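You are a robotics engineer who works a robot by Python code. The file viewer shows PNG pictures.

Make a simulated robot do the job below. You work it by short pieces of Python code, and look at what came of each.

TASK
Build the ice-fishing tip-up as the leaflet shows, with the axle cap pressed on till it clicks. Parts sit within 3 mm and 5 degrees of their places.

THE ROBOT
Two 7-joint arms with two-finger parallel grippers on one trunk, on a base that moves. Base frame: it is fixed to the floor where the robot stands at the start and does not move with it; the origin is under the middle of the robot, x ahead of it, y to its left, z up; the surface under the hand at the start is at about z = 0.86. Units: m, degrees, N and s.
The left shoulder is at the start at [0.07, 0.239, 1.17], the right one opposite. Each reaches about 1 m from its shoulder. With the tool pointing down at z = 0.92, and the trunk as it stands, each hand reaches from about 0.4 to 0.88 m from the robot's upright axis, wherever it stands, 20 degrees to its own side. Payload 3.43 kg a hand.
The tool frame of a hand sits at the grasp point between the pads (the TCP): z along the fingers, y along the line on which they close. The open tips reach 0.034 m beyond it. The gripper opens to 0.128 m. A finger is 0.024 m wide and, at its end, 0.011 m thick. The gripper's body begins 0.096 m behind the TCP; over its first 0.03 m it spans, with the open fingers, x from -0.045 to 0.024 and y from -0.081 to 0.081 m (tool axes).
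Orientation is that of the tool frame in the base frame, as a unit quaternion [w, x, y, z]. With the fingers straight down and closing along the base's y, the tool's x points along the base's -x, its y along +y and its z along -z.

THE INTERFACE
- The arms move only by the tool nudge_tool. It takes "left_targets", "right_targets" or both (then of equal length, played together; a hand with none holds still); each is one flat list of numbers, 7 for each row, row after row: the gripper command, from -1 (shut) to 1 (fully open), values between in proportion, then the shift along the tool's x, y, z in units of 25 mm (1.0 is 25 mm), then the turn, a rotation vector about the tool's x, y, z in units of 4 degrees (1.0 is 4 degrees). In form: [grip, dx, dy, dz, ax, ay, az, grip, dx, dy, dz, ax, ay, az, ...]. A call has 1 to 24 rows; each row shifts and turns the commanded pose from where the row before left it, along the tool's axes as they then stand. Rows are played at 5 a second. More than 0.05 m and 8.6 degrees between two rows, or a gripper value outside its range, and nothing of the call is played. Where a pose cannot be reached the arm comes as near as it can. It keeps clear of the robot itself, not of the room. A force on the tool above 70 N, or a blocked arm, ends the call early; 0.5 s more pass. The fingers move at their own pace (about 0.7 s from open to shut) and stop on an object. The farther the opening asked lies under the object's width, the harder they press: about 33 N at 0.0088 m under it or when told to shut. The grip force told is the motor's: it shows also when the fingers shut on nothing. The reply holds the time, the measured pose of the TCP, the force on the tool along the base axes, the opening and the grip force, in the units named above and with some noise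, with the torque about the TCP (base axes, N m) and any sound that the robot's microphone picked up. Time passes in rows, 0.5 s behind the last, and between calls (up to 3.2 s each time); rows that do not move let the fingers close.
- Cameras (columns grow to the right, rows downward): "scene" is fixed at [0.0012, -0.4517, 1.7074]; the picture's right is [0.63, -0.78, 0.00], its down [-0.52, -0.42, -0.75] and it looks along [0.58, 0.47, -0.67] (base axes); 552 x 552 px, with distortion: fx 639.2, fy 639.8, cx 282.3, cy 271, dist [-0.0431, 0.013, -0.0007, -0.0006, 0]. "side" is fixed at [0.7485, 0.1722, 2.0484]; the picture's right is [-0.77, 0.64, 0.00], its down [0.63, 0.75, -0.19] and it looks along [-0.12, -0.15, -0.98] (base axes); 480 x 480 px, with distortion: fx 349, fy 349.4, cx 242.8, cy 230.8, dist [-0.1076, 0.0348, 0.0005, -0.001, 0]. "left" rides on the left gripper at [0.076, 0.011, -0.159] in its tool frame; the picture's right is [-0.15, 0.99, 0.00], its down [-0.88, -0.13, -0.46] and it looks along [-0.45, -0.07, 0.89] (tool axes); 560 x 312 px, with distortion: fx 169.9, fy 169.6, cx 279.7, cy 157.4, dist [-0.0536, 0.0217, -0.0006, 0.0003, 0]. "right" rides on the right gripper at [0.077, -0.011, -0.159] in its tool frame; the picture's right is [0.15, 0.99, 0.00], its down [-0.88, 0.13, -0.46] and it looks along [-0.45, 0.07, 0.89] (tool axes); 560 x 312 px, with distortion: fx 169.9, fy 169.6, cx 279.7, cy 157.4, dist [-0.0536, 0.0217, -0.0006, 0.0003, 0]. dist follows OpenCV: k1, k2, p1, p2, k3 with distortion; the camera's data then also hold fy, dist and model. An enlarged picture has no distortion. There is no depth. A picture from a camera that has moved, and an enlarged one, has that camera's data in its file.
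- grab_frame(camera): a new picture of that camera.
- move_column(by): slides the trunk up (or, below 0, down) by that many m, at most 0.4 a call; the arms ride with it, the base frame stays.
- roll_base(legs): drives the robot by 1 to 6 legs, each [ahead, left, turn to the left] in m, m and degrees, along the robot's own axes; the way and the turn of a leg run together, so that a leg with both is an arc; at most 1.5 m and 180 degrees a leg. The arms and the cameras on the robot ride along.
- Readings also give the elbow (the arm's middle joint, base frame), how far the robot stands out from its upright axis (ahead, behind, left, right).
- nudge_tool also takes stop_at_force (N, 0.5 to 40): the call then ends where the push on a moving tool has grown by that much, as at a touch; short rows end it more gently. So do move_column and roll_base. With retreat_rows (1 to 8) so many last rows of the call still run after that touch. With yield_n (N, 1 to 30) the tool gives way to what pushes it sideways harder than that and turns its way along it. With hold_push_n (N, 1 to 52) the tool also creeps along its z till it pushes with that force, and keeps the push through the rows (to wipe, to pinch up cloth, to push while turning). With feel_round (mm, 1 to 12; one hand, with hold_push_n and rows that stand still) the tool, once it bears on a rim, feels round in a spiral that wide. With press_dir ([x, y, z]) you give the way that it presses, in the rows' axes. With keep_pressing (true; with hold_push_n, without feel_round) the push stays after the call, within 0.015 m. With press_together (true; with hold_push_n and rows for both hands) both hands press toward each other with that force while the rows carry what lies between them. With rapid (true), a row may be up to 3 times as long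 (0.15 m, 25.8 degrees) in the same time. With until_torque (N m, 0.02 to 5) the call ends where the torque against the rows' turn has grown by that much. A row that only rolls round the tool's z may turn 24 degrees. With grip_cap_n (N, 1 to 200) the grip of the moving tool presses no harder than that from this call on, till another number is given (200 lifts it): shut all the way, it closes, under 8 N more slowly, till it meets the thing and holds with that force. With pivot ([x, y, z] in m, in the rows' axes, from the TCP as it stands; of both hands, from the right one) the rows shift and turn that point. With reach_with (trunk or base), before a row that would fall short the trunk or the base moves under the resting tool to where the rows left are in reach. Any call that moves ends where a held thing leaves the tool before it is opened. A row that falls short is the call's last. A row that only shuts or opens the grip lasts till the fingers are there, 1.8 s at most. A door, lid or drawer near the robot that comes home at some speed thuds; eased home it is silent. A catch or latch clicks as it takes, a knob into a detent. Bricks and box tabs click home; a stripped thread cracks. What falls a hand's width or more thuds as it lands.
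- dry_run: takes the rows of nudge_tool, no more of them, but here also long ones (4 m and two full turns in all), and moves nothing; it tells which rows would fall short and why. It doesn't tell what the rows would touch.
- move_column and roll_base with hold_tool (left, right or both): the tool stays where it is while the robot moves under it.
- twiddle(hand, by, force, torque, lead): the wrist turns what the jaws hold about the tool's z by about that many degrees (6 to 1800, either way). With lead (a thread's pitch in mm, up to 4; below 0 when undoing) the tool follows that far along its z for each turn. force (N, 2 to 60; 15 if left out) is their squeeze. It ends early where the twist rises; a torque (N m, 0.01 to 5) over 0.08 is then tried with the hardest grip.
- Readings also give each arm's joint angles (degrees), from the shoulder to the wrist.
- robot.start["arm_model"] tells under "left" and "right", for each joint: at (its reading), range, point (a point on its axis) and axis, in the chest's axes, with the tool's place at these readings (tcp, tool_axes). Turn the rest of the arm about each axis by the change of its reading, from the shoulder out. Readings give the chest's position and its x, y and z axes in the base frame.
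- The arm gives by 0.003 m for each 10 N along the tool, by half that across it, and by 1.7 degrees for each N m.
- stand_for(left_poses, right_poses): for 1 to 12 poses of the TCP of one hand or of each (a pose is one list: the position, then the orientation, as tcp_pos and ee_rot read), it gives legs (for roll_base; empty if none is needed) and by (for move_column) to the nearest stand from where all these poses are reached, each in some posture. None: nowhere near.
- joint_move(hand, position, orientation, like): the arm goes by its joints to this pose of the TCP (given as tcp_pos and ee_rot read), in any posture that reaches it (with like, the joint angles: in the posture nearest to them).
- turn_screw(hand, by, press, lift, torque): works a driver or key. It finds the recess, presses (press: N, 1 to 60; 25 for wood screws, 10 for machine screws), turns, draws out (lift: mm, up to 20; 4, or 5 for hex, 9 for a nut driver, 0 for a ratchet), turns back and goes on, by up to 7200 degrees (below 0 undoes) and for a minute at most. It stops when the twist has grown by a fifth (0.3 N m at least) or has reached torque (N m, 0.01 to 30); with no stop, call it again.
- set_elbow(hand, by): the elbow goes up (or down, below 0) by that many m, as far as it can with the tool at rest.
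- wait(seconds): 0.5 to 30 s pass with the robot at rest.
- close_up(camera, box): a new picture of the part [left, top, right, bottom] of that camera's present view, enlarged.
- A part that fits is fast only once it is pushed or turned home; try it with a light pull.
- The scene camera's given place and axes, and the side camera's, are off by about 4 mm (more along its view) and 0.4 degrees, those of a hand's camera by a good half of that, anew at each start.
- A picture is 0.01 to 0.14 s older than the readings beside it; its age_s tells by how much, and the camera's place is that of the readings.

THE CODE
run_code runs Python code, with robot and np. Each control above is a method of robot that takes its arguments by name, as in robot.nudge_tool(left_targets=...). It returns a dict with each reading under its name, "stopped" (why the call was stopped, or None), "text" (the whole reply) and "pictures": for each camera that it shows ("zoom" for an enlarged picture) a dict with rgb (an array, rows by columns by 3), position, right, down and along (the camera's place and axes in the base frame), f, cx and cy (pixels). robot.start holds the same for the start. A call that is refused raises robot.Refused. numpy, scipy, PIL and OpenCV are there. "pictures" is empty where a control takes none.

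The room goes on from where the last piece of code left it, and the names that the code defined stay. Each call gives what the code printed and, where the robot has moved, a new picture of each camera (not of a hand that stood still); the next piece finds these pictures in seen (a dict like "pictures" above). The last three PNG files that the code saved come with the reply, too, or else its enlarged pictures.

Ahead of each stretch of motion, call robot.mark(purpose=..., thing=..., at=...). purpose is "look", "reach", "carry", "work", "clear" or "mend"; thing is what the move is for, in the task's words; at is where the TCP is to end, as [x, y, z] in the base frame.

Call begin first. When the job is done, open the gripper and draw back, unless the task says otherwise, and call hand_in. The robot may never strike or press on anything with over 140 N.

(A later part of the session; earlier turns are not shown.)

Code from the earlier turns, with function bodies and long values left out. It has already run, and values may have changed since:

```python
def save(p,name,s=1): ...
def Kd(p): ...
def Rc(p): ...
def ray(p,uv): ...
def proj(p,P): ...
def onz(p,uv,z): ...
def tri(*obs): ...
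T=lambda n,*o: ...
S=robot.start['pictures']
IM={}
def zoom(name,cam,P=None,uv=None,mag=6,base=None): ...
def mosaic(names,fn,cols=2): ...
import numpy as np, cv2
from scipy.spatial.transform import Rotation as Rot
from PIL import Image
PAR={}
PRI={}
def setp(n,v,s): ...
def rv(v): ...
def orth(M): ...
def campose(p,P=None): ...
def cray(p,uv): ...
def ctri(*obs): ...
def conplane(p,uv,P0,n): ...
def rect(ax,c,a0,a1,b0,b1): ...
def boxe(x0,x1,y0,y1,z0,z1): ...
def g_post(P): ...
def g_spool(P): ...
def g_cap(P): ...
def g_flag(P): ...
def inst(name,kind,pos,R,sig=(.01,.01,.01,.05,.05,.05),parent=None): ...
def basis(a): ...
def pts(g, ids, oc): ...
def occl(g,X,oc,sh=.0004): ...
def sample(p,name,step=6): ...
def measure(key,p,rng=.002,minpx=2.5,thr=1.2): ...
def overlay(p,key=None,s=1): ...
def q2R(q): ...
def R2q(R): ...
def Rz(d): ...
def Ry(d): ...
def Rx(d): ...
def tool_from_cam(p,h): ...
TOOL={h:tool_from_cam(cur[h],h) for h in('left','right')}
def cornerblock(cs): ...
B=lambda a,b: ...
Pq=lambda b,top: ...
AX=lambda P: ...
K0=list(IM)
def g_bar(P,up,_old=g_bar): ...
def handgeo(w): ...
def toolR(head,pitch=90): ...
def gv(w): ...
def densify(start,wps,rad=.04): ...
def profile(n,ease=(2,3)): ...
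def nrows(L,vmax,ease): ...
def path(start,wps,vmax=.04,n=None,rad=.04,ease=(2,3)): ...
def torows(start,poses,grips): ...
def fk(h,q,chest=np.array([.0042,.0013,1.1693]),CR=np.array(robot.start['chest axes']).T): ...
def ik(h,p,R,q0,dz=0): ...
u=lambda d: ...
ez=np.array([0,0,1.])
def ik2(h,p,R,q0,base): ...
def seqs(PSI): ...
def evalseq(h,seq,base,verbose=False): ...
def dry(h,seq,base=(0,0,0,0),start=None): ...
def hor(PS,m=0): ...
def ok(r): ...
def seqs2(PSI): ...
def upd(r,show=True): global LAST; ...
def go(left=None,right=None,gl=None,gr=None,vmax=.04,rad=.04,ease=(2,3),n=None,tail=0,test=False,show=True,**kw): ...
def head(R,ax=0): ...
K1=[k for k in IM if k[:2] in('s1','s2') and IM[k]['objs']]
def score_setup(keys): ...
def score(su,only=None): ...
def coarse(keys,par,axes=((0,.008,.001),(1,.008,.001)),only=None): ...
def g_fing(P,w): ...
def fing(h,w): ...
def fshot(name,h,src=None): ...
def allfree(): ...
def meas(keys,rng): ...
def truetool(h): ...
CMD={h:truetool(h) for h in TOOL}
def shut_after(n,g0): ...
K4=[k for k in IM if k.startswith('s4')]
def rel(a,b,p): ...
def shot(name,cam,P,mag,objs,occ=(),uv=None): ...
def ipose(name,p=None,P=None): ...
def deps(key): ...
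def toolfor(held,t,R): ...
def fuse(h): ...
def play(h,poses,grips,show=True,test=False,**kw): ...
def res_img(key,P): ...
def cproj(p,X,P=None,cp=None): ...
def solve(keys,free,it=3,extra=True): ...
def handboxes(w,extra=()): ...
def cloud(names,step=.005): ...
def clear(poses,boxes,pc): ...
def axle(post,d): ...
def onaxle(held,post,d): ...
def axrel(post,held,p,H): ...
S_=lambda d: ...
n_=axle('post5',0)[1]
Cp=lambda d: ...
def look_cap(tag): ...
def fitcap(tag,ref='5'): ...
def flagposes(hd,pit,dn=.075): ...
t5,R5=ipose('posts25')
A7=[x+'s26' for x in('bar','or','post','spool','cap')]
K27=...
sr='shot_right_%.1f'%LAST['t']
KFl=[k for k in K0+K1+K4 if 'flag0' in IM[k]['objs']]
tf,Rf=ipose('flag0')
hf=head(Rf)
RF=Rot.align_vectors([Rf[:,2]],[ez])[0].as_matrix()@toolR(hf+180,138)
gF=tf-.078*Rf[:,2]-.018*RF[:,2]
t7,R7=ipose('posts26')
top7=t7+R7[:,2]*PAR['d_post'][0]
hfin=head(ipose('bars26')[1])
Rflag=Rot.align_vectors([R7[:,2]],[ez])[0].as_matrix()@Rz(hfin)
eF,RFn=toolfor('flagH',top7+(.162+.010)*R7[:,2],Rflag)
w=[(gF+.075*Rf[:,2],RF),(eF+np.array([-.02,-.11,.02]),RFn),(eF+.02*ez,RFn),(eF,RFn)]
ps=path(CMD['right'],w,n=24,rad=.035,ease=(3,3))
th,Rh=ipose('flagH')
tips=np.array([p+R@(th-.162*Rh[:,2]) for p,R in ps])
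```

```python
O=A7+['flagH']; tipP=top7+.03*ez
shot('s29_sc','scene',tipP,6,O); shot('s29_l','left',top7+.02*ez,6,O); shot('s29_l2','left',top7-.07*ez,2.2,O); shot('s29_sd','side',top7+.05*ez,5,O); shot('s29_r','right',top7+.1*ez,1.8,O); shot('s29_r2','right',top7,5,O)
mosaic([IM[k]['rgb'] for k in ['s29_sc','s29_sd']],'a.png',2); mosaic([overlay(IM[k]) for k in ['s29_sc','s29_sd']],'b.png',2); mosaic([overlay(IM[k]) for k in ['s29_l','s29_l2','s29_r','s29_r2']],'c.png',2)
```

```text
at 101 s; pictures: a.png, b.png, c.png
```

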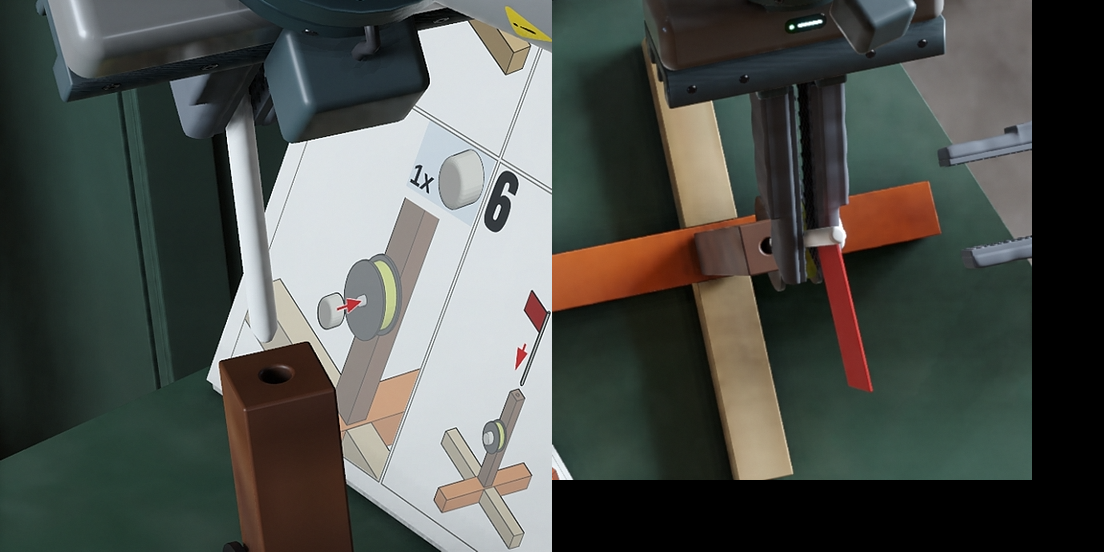

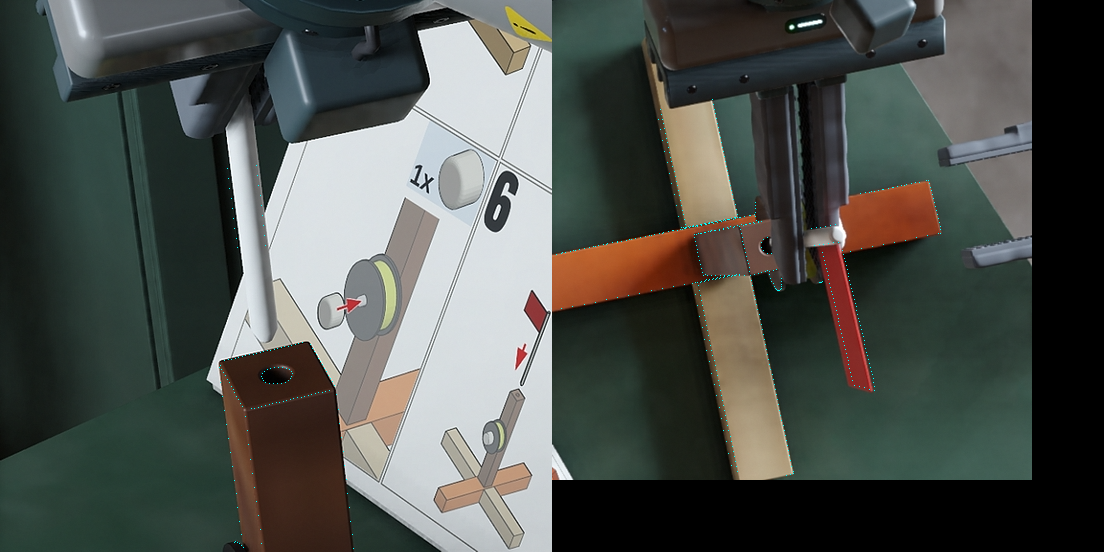

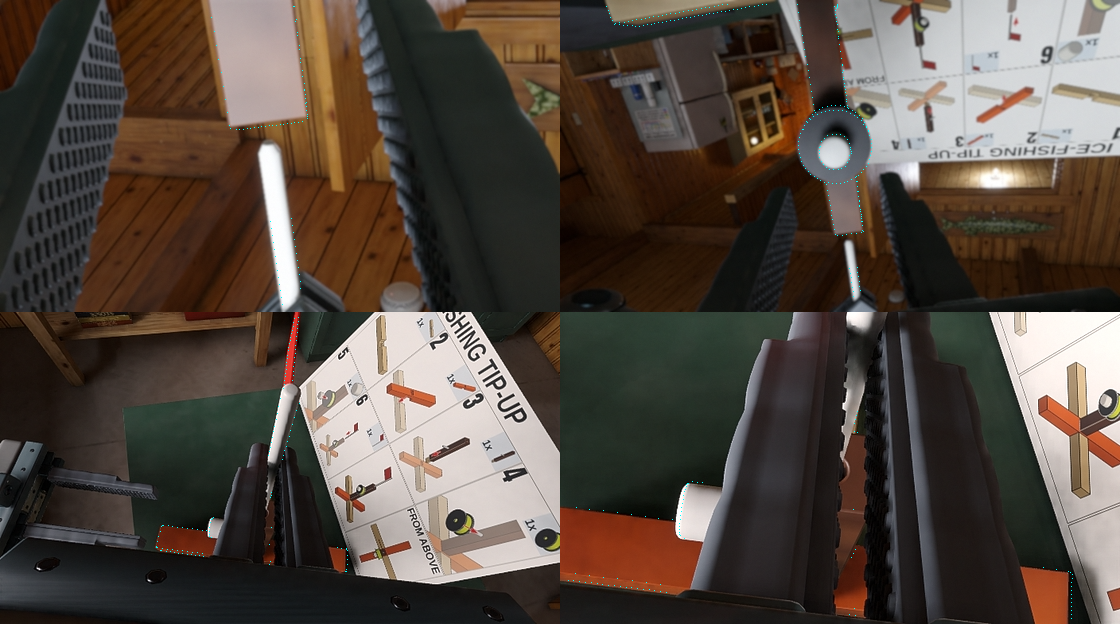

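```python
PAR['d_flag'][1]=.158; PRI['d_flag'][0][1]=.158
IM['s29_sc']['mask']=[[(0,0),(552,0),(552,60),(430,110),(290,150),(180,150),(50,110)]]
K29=[k for k in IM if k.startswith('s29')]+[fshot('f29','right','s29_sd')]; sl,sr=['shot_%s_%.1f'%(h,LAST['t']) for h in('left','right')]
print(coarse(['s29_l','s29_l2'],sl,((0,.002,.0005),(1,.002,.0005),(2,.002,.001)),A7),coarse(K29,sr,((0,.003,.0005),(1,.003,.0005))))
K26=[k for k in IM if k.startswith('s26_')]
for rng in(.002,.0015,.001,.0008):
    meas(K29+['s28_r'],rng); c,sd=solve(K29+K26+['s28_r'],['o_flagH','o_posts26',sl,sr,'shot_left_92.7'],it=2)
for k in ['o_flagH','o_posts26',sl,sr]: print(k,(PAR[k]*1000).round(2),(sd[k]*1000).round(1))
tt,Rt=ipose('flagH',IM['s29_sc']); t7,R7=ipose('posts26'); top7=t7+R7[:,2]*PAR['d_post'][0]
X,e=ctri((IM['s29_sc'],(266,340)),(IM['s29_l'],(268,141))); print('tip by hand',X,e,'length',(tt-X)@Rt[:,2],'rel',R7.T@(X-top7)*1000)
Lr=(tt-X)@Rt[:,2]; print('tip by fit',R7.T@(tt-Lr*Rt[:,2]-top7)*1000,'tilt',np.degrees(R7.T@Rt[:,2])[:2],'cloth',head(Rt))
print('hole by hand',R7.T@(conplane(IM['s29_sc'],(276,374),top7,ez)-top7)*1000)
mosaic([overlay(IM[k]) for k in ['s29_sc','s29_sd']],'b.png',2); mosaic([overlay(IM[k]) for k in ['s29_l','s29_l2','s29_r','s29_r2']],'c.png',2)
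```

```text
[0.     0.0005 0.001  0.     0.     0.    ] [ 0.0015 -0.0005  0.      0.      0.      0.    ]
o_flagH [ 59.24   0.04 -34.75   4.66  -9.52   3.24] [0.6 0.1 0.6 2.7 2.8 1.7]
o_posts26 [ 0.29 -0.52  0.05 -2.37 13.96 -4.56] [0.1 0.1 0.1 0.8 0.6 1.8]
shot_left_101.1 [-0.15  0.43  0.73 -1.2  -0.94  0.45] [0.3 0.3 0.3 0.8 0.9 0.9]
shot_right_101.1 [ 0.94 -0.2   0.14  0.09 -1.98 -0.74] [0.3 0.3 0.4 0.7 0.7 0.9]
tip by hand [0.6256 0.2584 1.1039] [0.4491 0.4491] length 0.16439429271666747 rel [ 1.8603  1.4509 13.2596]
tip by fit [ 2.5927  1.6787 13.2664] tilt [-0.4993 -0.102 ] cloth 61.447571101901445
hole by hand [-0.2613  0.4974 -0.0025]
at 101 s; pictures: b.png, c.png
```

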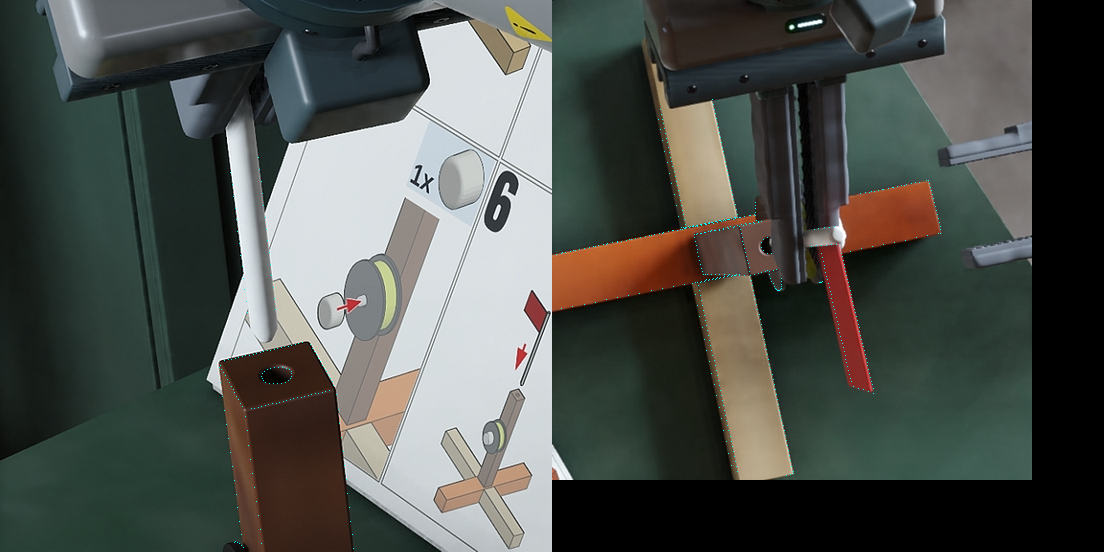

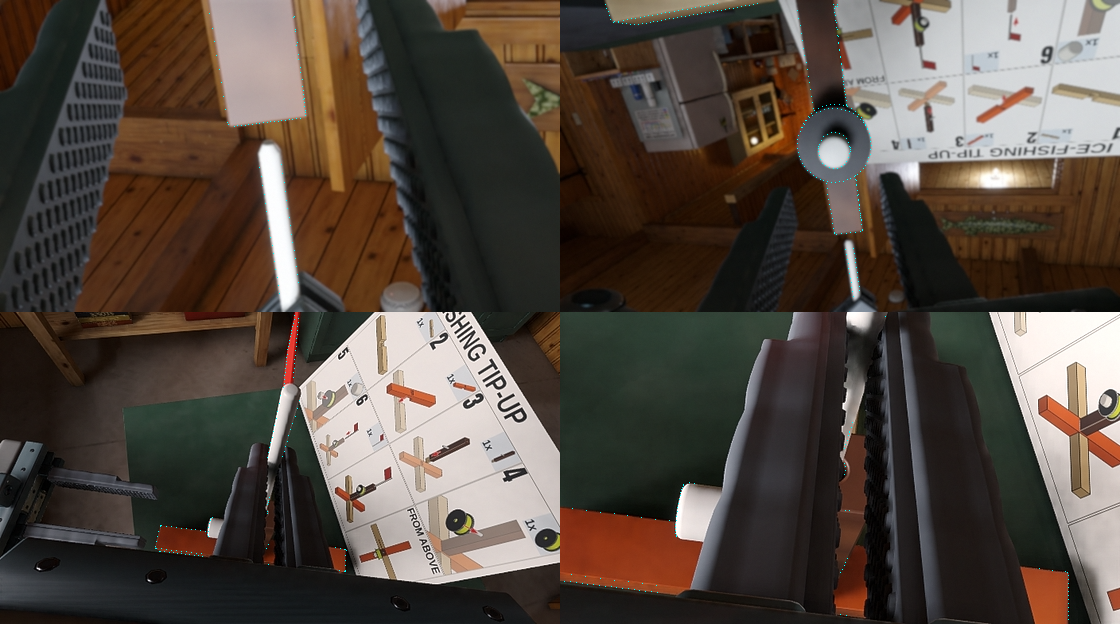

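```python
Rflag=Rot.align_vectors([R7[:,2]],[ez])[0].as_matrix()@Rz(61.4)
aim=top7+R7@np.array([.0002,.0002,0])
F_=lambda d: toolfor('flagH',aim+(Lr+d)*R7[:,2],Rflag)
CMD['right']=truetool('right')
robot.mark(purpose='carry',thing='flag',at=list(F_(-.03)[0]))
r=play('right',[F_(d/1000) for d in(9,5,2,-1,-4,-7,-11,-15,-19,-22,-25,-28,-31,-34,-37,-40)],-1,stop_at_force=6)
print('depth',(F_(0)[0]-TOOL['right'][0])[2]*1000)
shot('s30_sc','scene',top7,6,O); shot('s30_l','left',top7+.02*ez,6,O); shot('s30_sd','side',top7,5,O)
mosaic([overlay(IM[k]) for k in ['s30_sc','s30_sd','s30_l']],'b.png',2)
```

```text
right tcp [0.6223 0.2464 1.1528] err mm [ 1.28 -0.83  5.22] deg [-0.05 -0.    0.05] F [-0.9, -0.4, 0.7] T [-0.02, 0.01, -0.04] w 0.0058 33.0 q [104.2, 24.1, -86.3, 105.6, -108.1, 58.3, 44.7]
t 105.1 rows 16 stopped stopped in row 16 (right hand): the force on the tool changed by as much as was asked; the commanded pose now lies on the row's line, as far along as the tool got | right joints allow a turn about the tool's z of: [170.0, -240.0] | stopped in row 16 (right hand): the force on the tool changed by as much as was asked; the commanded pose now lies on the row's line, as far along as the tool got
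depth 34.78065432132627
at 105 s; pictures: scene, right, side, b.png
```

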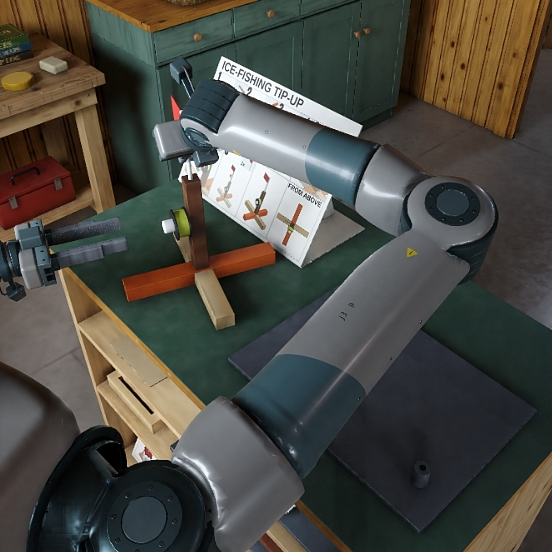

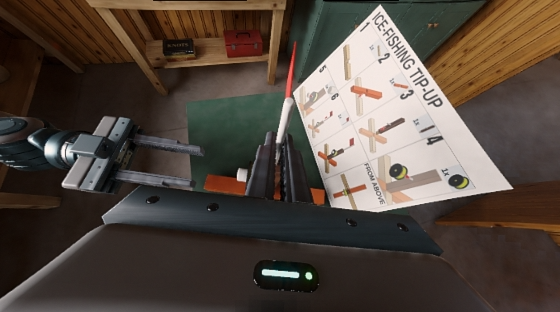

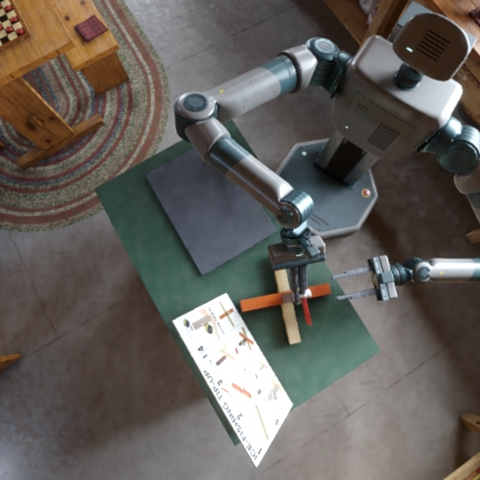

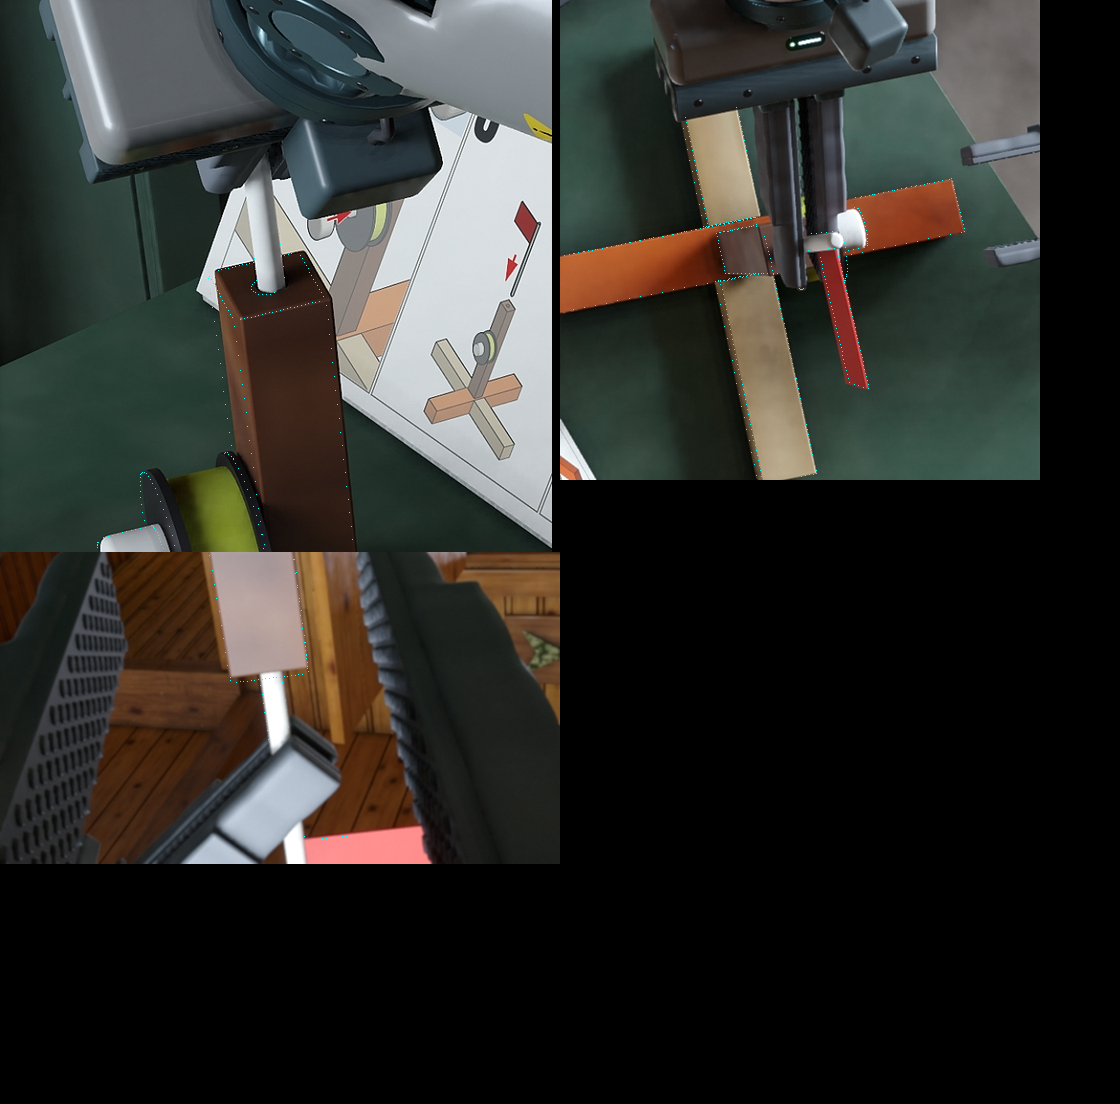

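```python
z0=TOOL['right'][0][2]; p0=CMD['right']
robot.mark(purpose='work',thing='flag',at=list(p0[0]))
r=play('right',[(p0[0]-d*R7[:,2],p0[1]) for d in(.002,.004,.0055)],-1,stop_at_force=14)
print('sank',(z0-TOOL['right'][0][2])*1000)
shot('s31_sc','scene',top7,6,O); shot('s31_l','left',top7+.02*ez,6,O)
# rectified leaflet
bl=np.array([.8378,.5363,.8682]); br=np.array([.7725,.1206,.8656]); tl=ctri((S['scene'],(222,56)),(S['side'],(256,466)))[0]
ex=(br-bl)/np.linalg.norm(br-bl); ey=tl-bl; ey-=ex*(ey@ex); ey/=np.linalg.norm(ey)
p=zoom('leaf7','scene',uv=(260,205),mag=6); 
gx,gy=np.meshgrid(np.arange(.19,.33,.0002),np.arange(.15,0,-.0002)); Pw=bl+gx.reshape(-1,1)*ex+gy.reshape(-1,1)*ey
uv=cproj(p,Pw).reshape(*gx.shape,2).astype(np.float32)
Image.fromarray(cv2.remap(p['rgb'],uv[...,0],uv[...,1],cv2.INTER_CUBIC)).save('a.png')
mosaic([IM[k]['rgb'] for k in ['s31_sc','s31_l']],'b.png',2)
```

```text
right tcp [0.62   0.2471 1.1525] err mm [-2.36  0.76  5.18] deg [ 0.38 -0.4  -0.07] F [-0.6, 0.1, 11.1] T [0.03, -0.12, -0.02] w 0.0058 33.4 q [103.9, 24.2, -86.3, 106.0, -109.1, 58.1, 45.2]
t 106.1 rows 3 stopped None | right joints allow a turn about the tool's z of: [170.0, -270.0]
sank 0.3150925004153926
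at 106 s; pictures: scene, left, side, a.png, b.png
```

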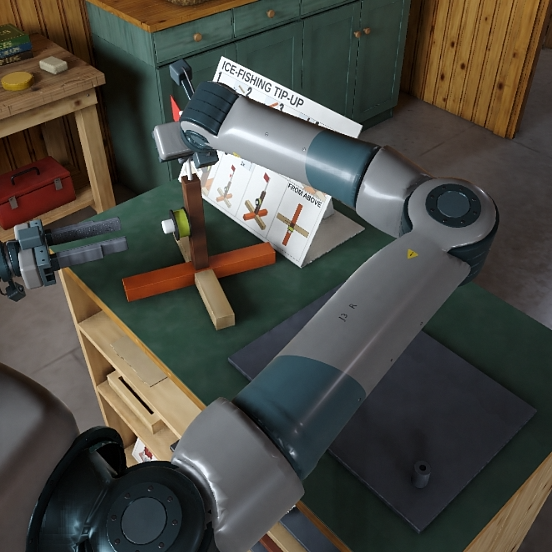

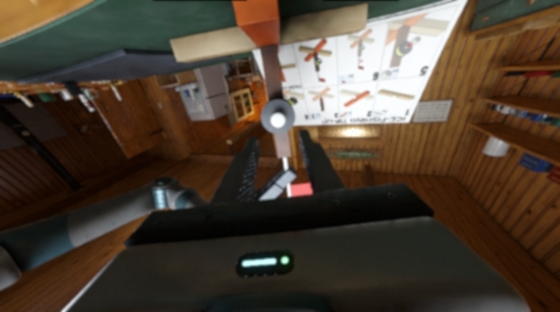

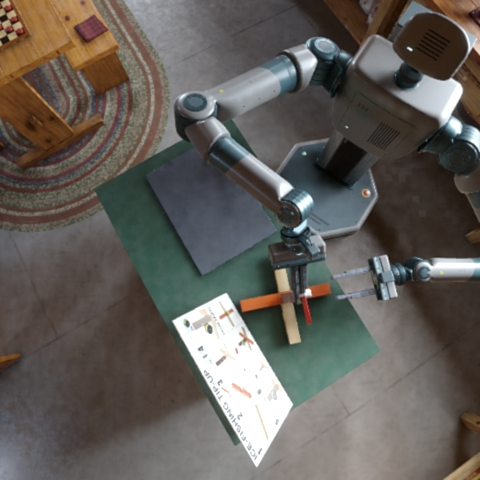

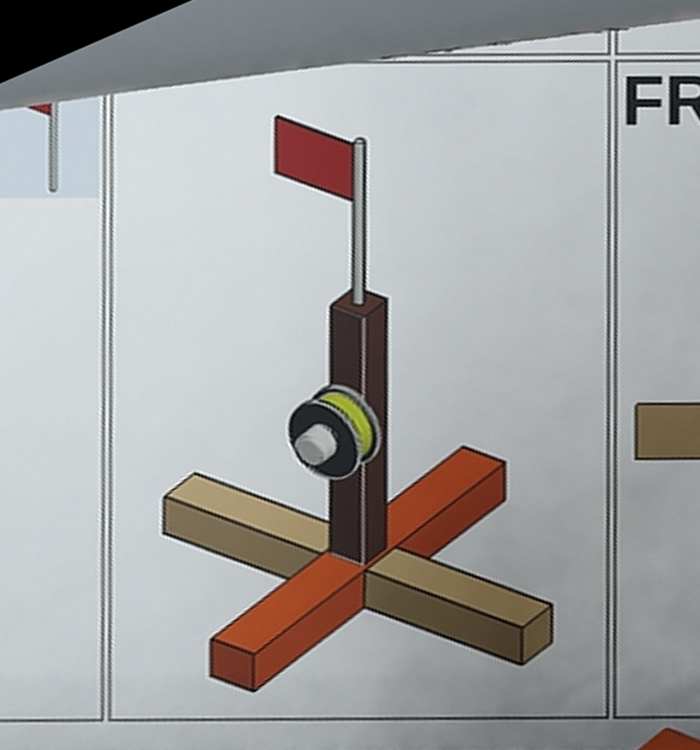

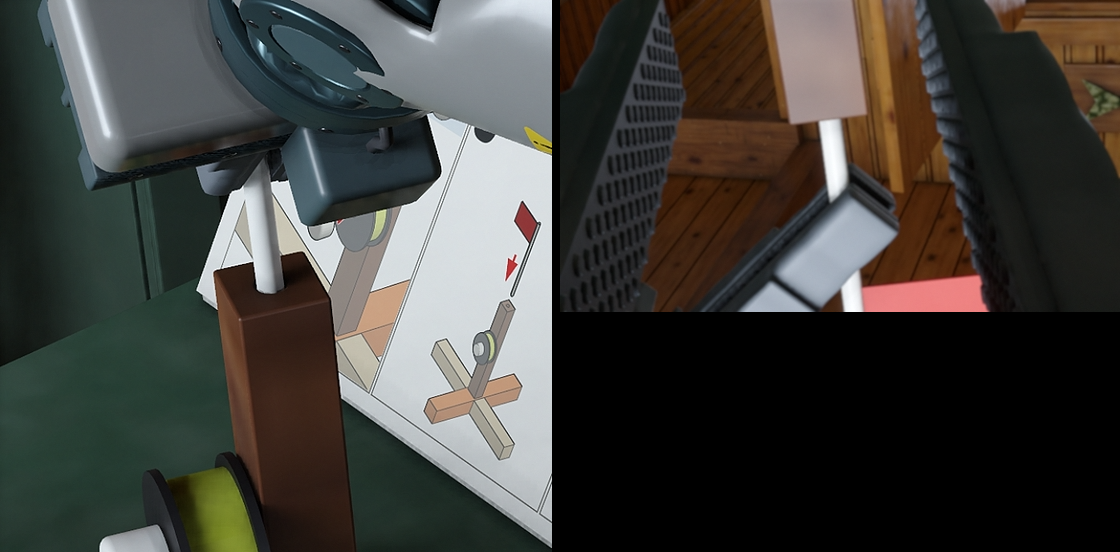

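```python
p1=(p0[0]-.0005*R7[:,2],p0[1])
robot.mark(purpose='clear',thing='flag',at=list(p1[0]-.1*p1[1][:,2]))
r=play('right',[p1,p1,p1],[-1,-1,gv(.045)])
l0=CMD['left']
r=go(right=[(p1[0]-.07*p1[1][:,2],p1[1]),(p1[0]+np.array([-.03,-.22,.05]),p1[1])],left=[(l0[0]+np.array([-.03,.07,.05]),l0[1])],gl=1.,gr=lambda i,N: gv(.045) if i<4 else 1.,vmax=.035)
```

```text
right tcp [0.6209 0.2479 1.1518] err mm [-1.37  1.5  -0.53] deg [-0.17  0.09  0.1 ] F [0.4, -0.1, -0.1] T [-0.02, -0.01, 0.03] w 0.045 0.1 q [104.1, 23.9, -86.2, 105.6, -108.1, 58.6, 44.7]
t 107.0 rows 3 stopped None | right joints allow a turn about the tool's z of: [170.0, -240.0]
left tcp [0.4585 0.4071 1.0584] err mm [ 2.17  0.21 -0.81] deg [ 0.15 -0.07 -0.03] F [0.7, 0.1, 0.5] T [-0.01, -0.01, -0.03] w 0.1278 0.0 q [12.8, 76.8, -24.4, 131.9, -6.4, -1.5, 79.4]
right tcp [0.59   0.0258 1.2021] err mm [-2.32 -0.55 -0.21] deg [-0.02  0.12 -0.24] F [-0.3, -0.1, -0.6] T [0.01, -0.01, 0.0] w 0.1278 0.1 q [108.6, 53.4, -79.3, 124.7, -91.7, 62.5, 32.8]
t 110.0 rows 10 stopped None | left joints allow a turn about the tool's z of: [330.0, -180.0] | right joints allow a turn about the tool's z of: [140.0, -200.0]
at 110 s; pictures: scene, right, left, side
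```

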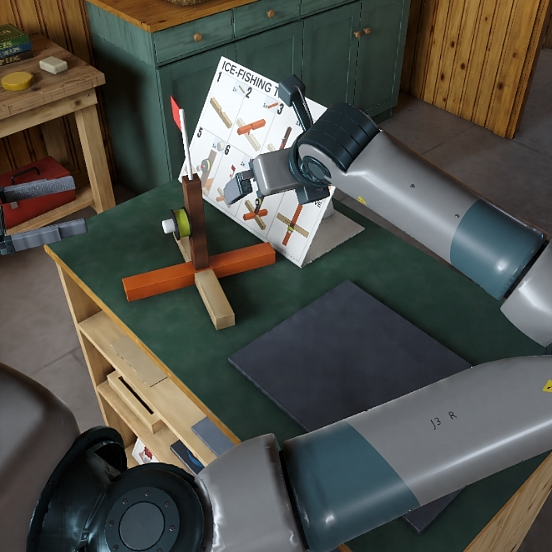

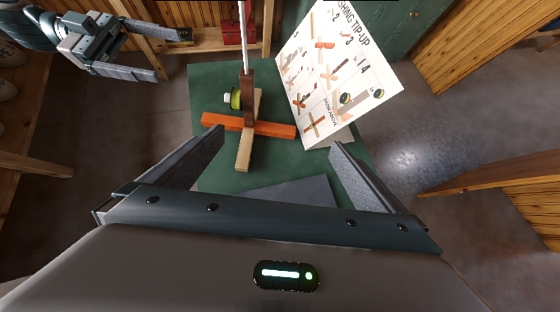

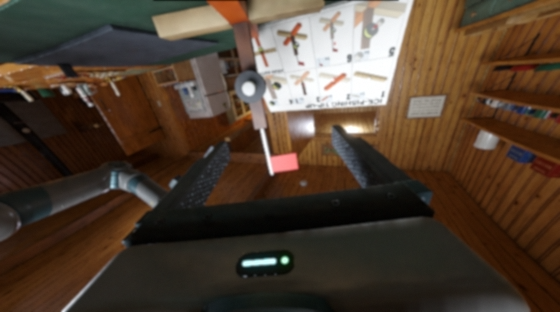

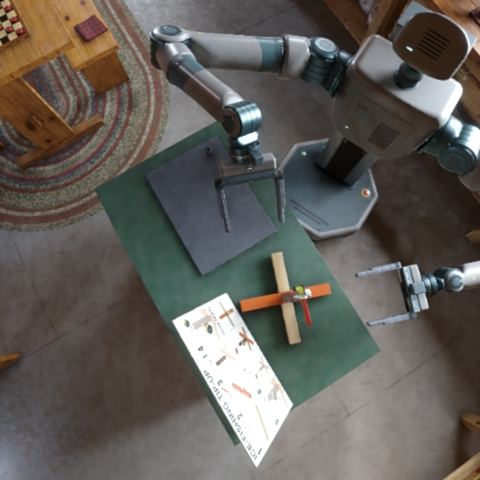

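```python
shot('s32_sc','scene',t7+.11*ez,5,[]); shot('s32_sc2','scene',t7+.15*ez,2.3,[]); shot('s32_sd','side',t7+.12*ez,4.2,[]); shot('s32_l','left',t7+.16*ez,1.7,[]); shot('s32_r','right',t7+.08*ez,2.2,[]); shot('s32_r2','right',t7+.11*ez+.02*n_,6,[]); shot('s32_sc3','scene',t7+.26*ez,6,[])
ks=fitcap('s32','s26'); A8=[x+'s32' for x in('bar','or','post','spool','cap')]
PAR['d_flag'][1]=.13; PRI['d_flag'][0][1]=.13
inst('flagF','flag',[0,0,.3295],Rz(-90),(.003,.003,.003,.04,.04,.15),parent='posts32')
for k in ks: IM[k]['objs']=A8+['flagF']
coarse(ks,'o_flagF',((0,.004,.001),(1,.004,.001),(5,.15,.025)),['flagF'])
sh=list({IM[k].get('shot') for k in ks}-{None})
for rng in(.003,.002,.0015,.001):
    meas(ks,rng); solve(ks,['o_'+x for x in A8+['flagF']]+sh,it=2)
def rep(a,b,R0=np.eye(3)):
    t,R=rel(a,b,None); print(b,'in',a,(t*1000).round(1),'mm',np.degrees(Rot.from_matrix(R@R0.T).as_rotvec()).round(1),'deg')
rep('bars32','ors32',Rz(90)); rep('ors32','posts32'); rep('posts32','spools32',Ry(90)); rep('posts32','caps32',Ry(90)); rep('posts32','flagF',Rz(-90)); rep('ors32','flagF',Rz(-90))
print('bar moved',np.linalg.norm(ipose('bars32')[0]-ipose('bar0')[0]),head(ipose('bars32')[1])-head(ipose('bar0')[1]))
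mosaic([overlay(IM[k]) for k in ['s32_sc','s32_sc2','s32_sd','s32_sc3']],'b.png',2); mosaic([overlay(IM[k]) for k in ['s32_l','s32_r','s32_r2']],'c.png',2)
```

```text
s32 bar [630.7 257.2 890.7  -0.2  -0.5  -0. ] post [ 0.1 -0.5 -0.1  0.7  0.6 -4. ] spool outer 27.38 cap open face 28.88
ors32 in bars32 [-0.  -0.   0.1] mm [-0.  -0.1 -0. ] deg
posts32 in ors32 [ 0.1 -0.5 -0.1] mm [0.1 0.  0.7] deg
spools32 in posts32 [ 41.2  -0.3 109.2] mm [-0.  -0.  -0.5] deg
caps32 in posts32 [ 60.7  -0.1 110.1] mm [-0.  -0.1  0.1] deg
flagF in posts32 [  3.3  -4.1 328.3] mm [ 1.7  1.2 -0.1] deg
flagF in ors32 [  3.4  -5.1 328.1] mm [1.8 1.2 0.6] deg
bar moved 0.04502879348328625 -24.710635913458624
at 110 s; pictures: b.png, c.png
```

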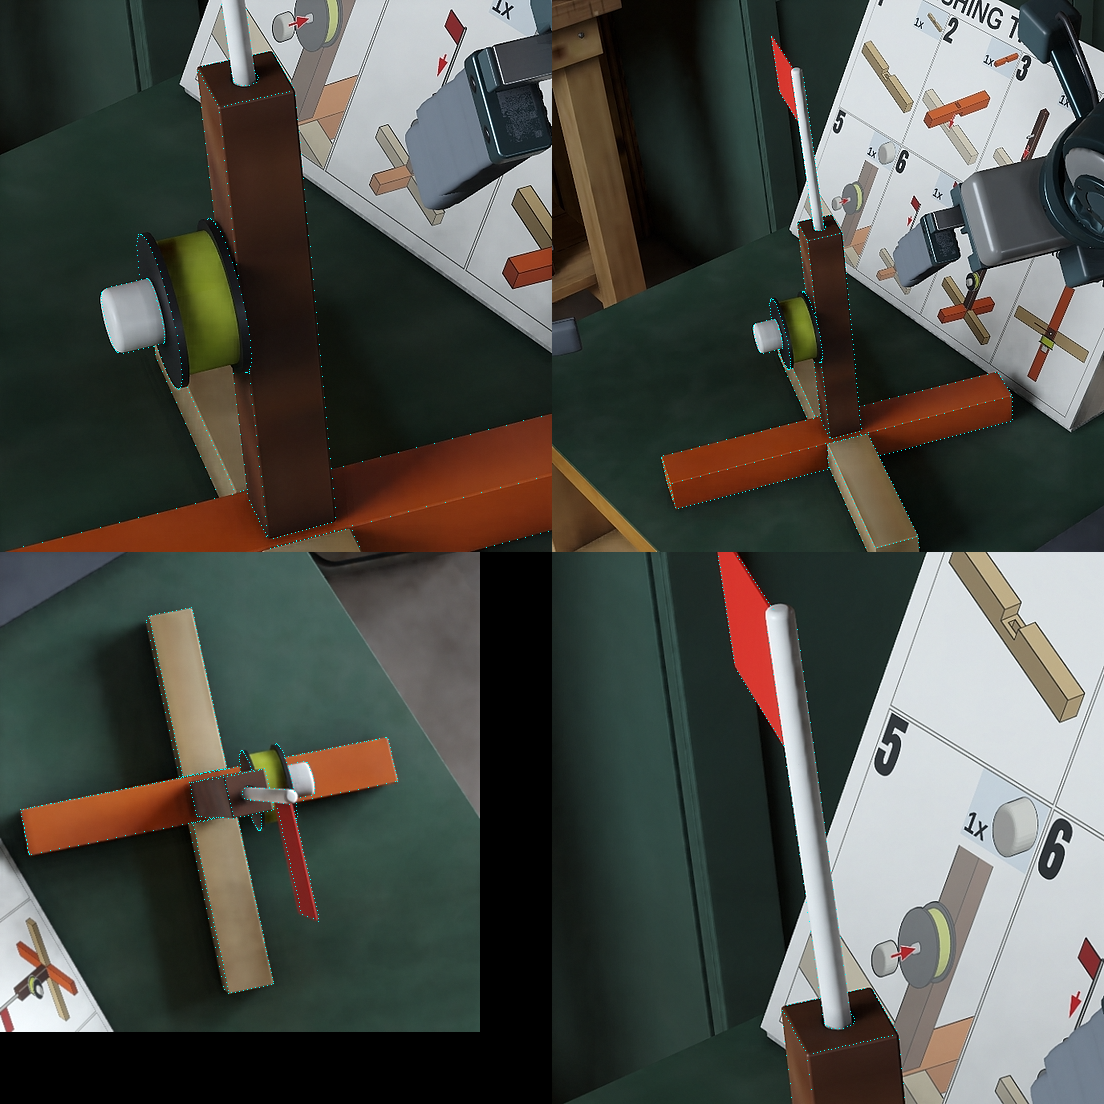

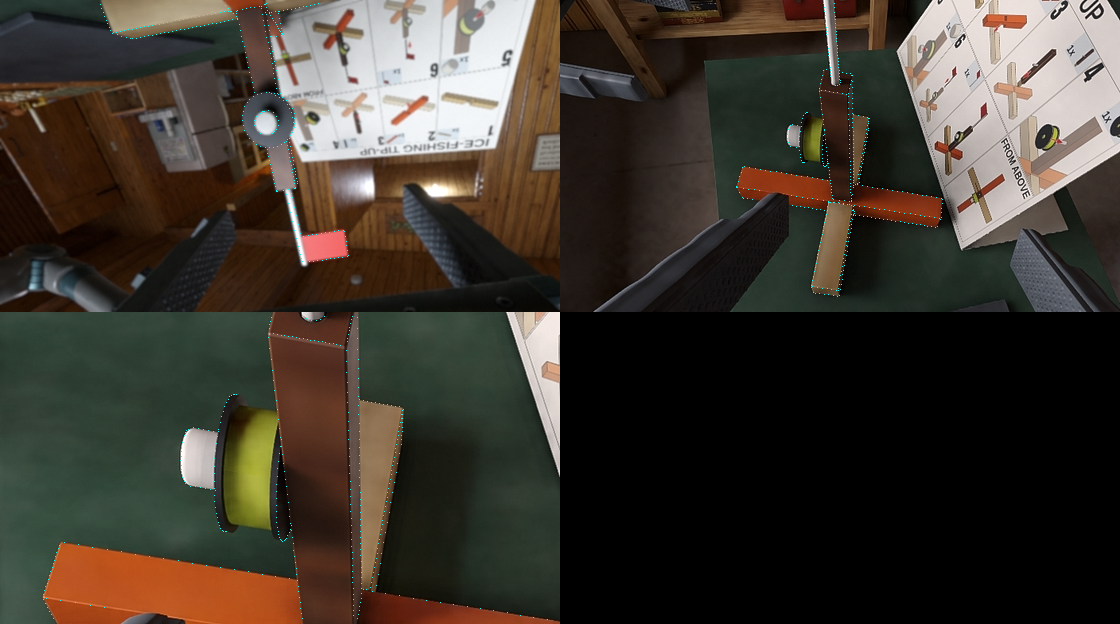

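Request:
hand_in()

```text
Handed in.
```

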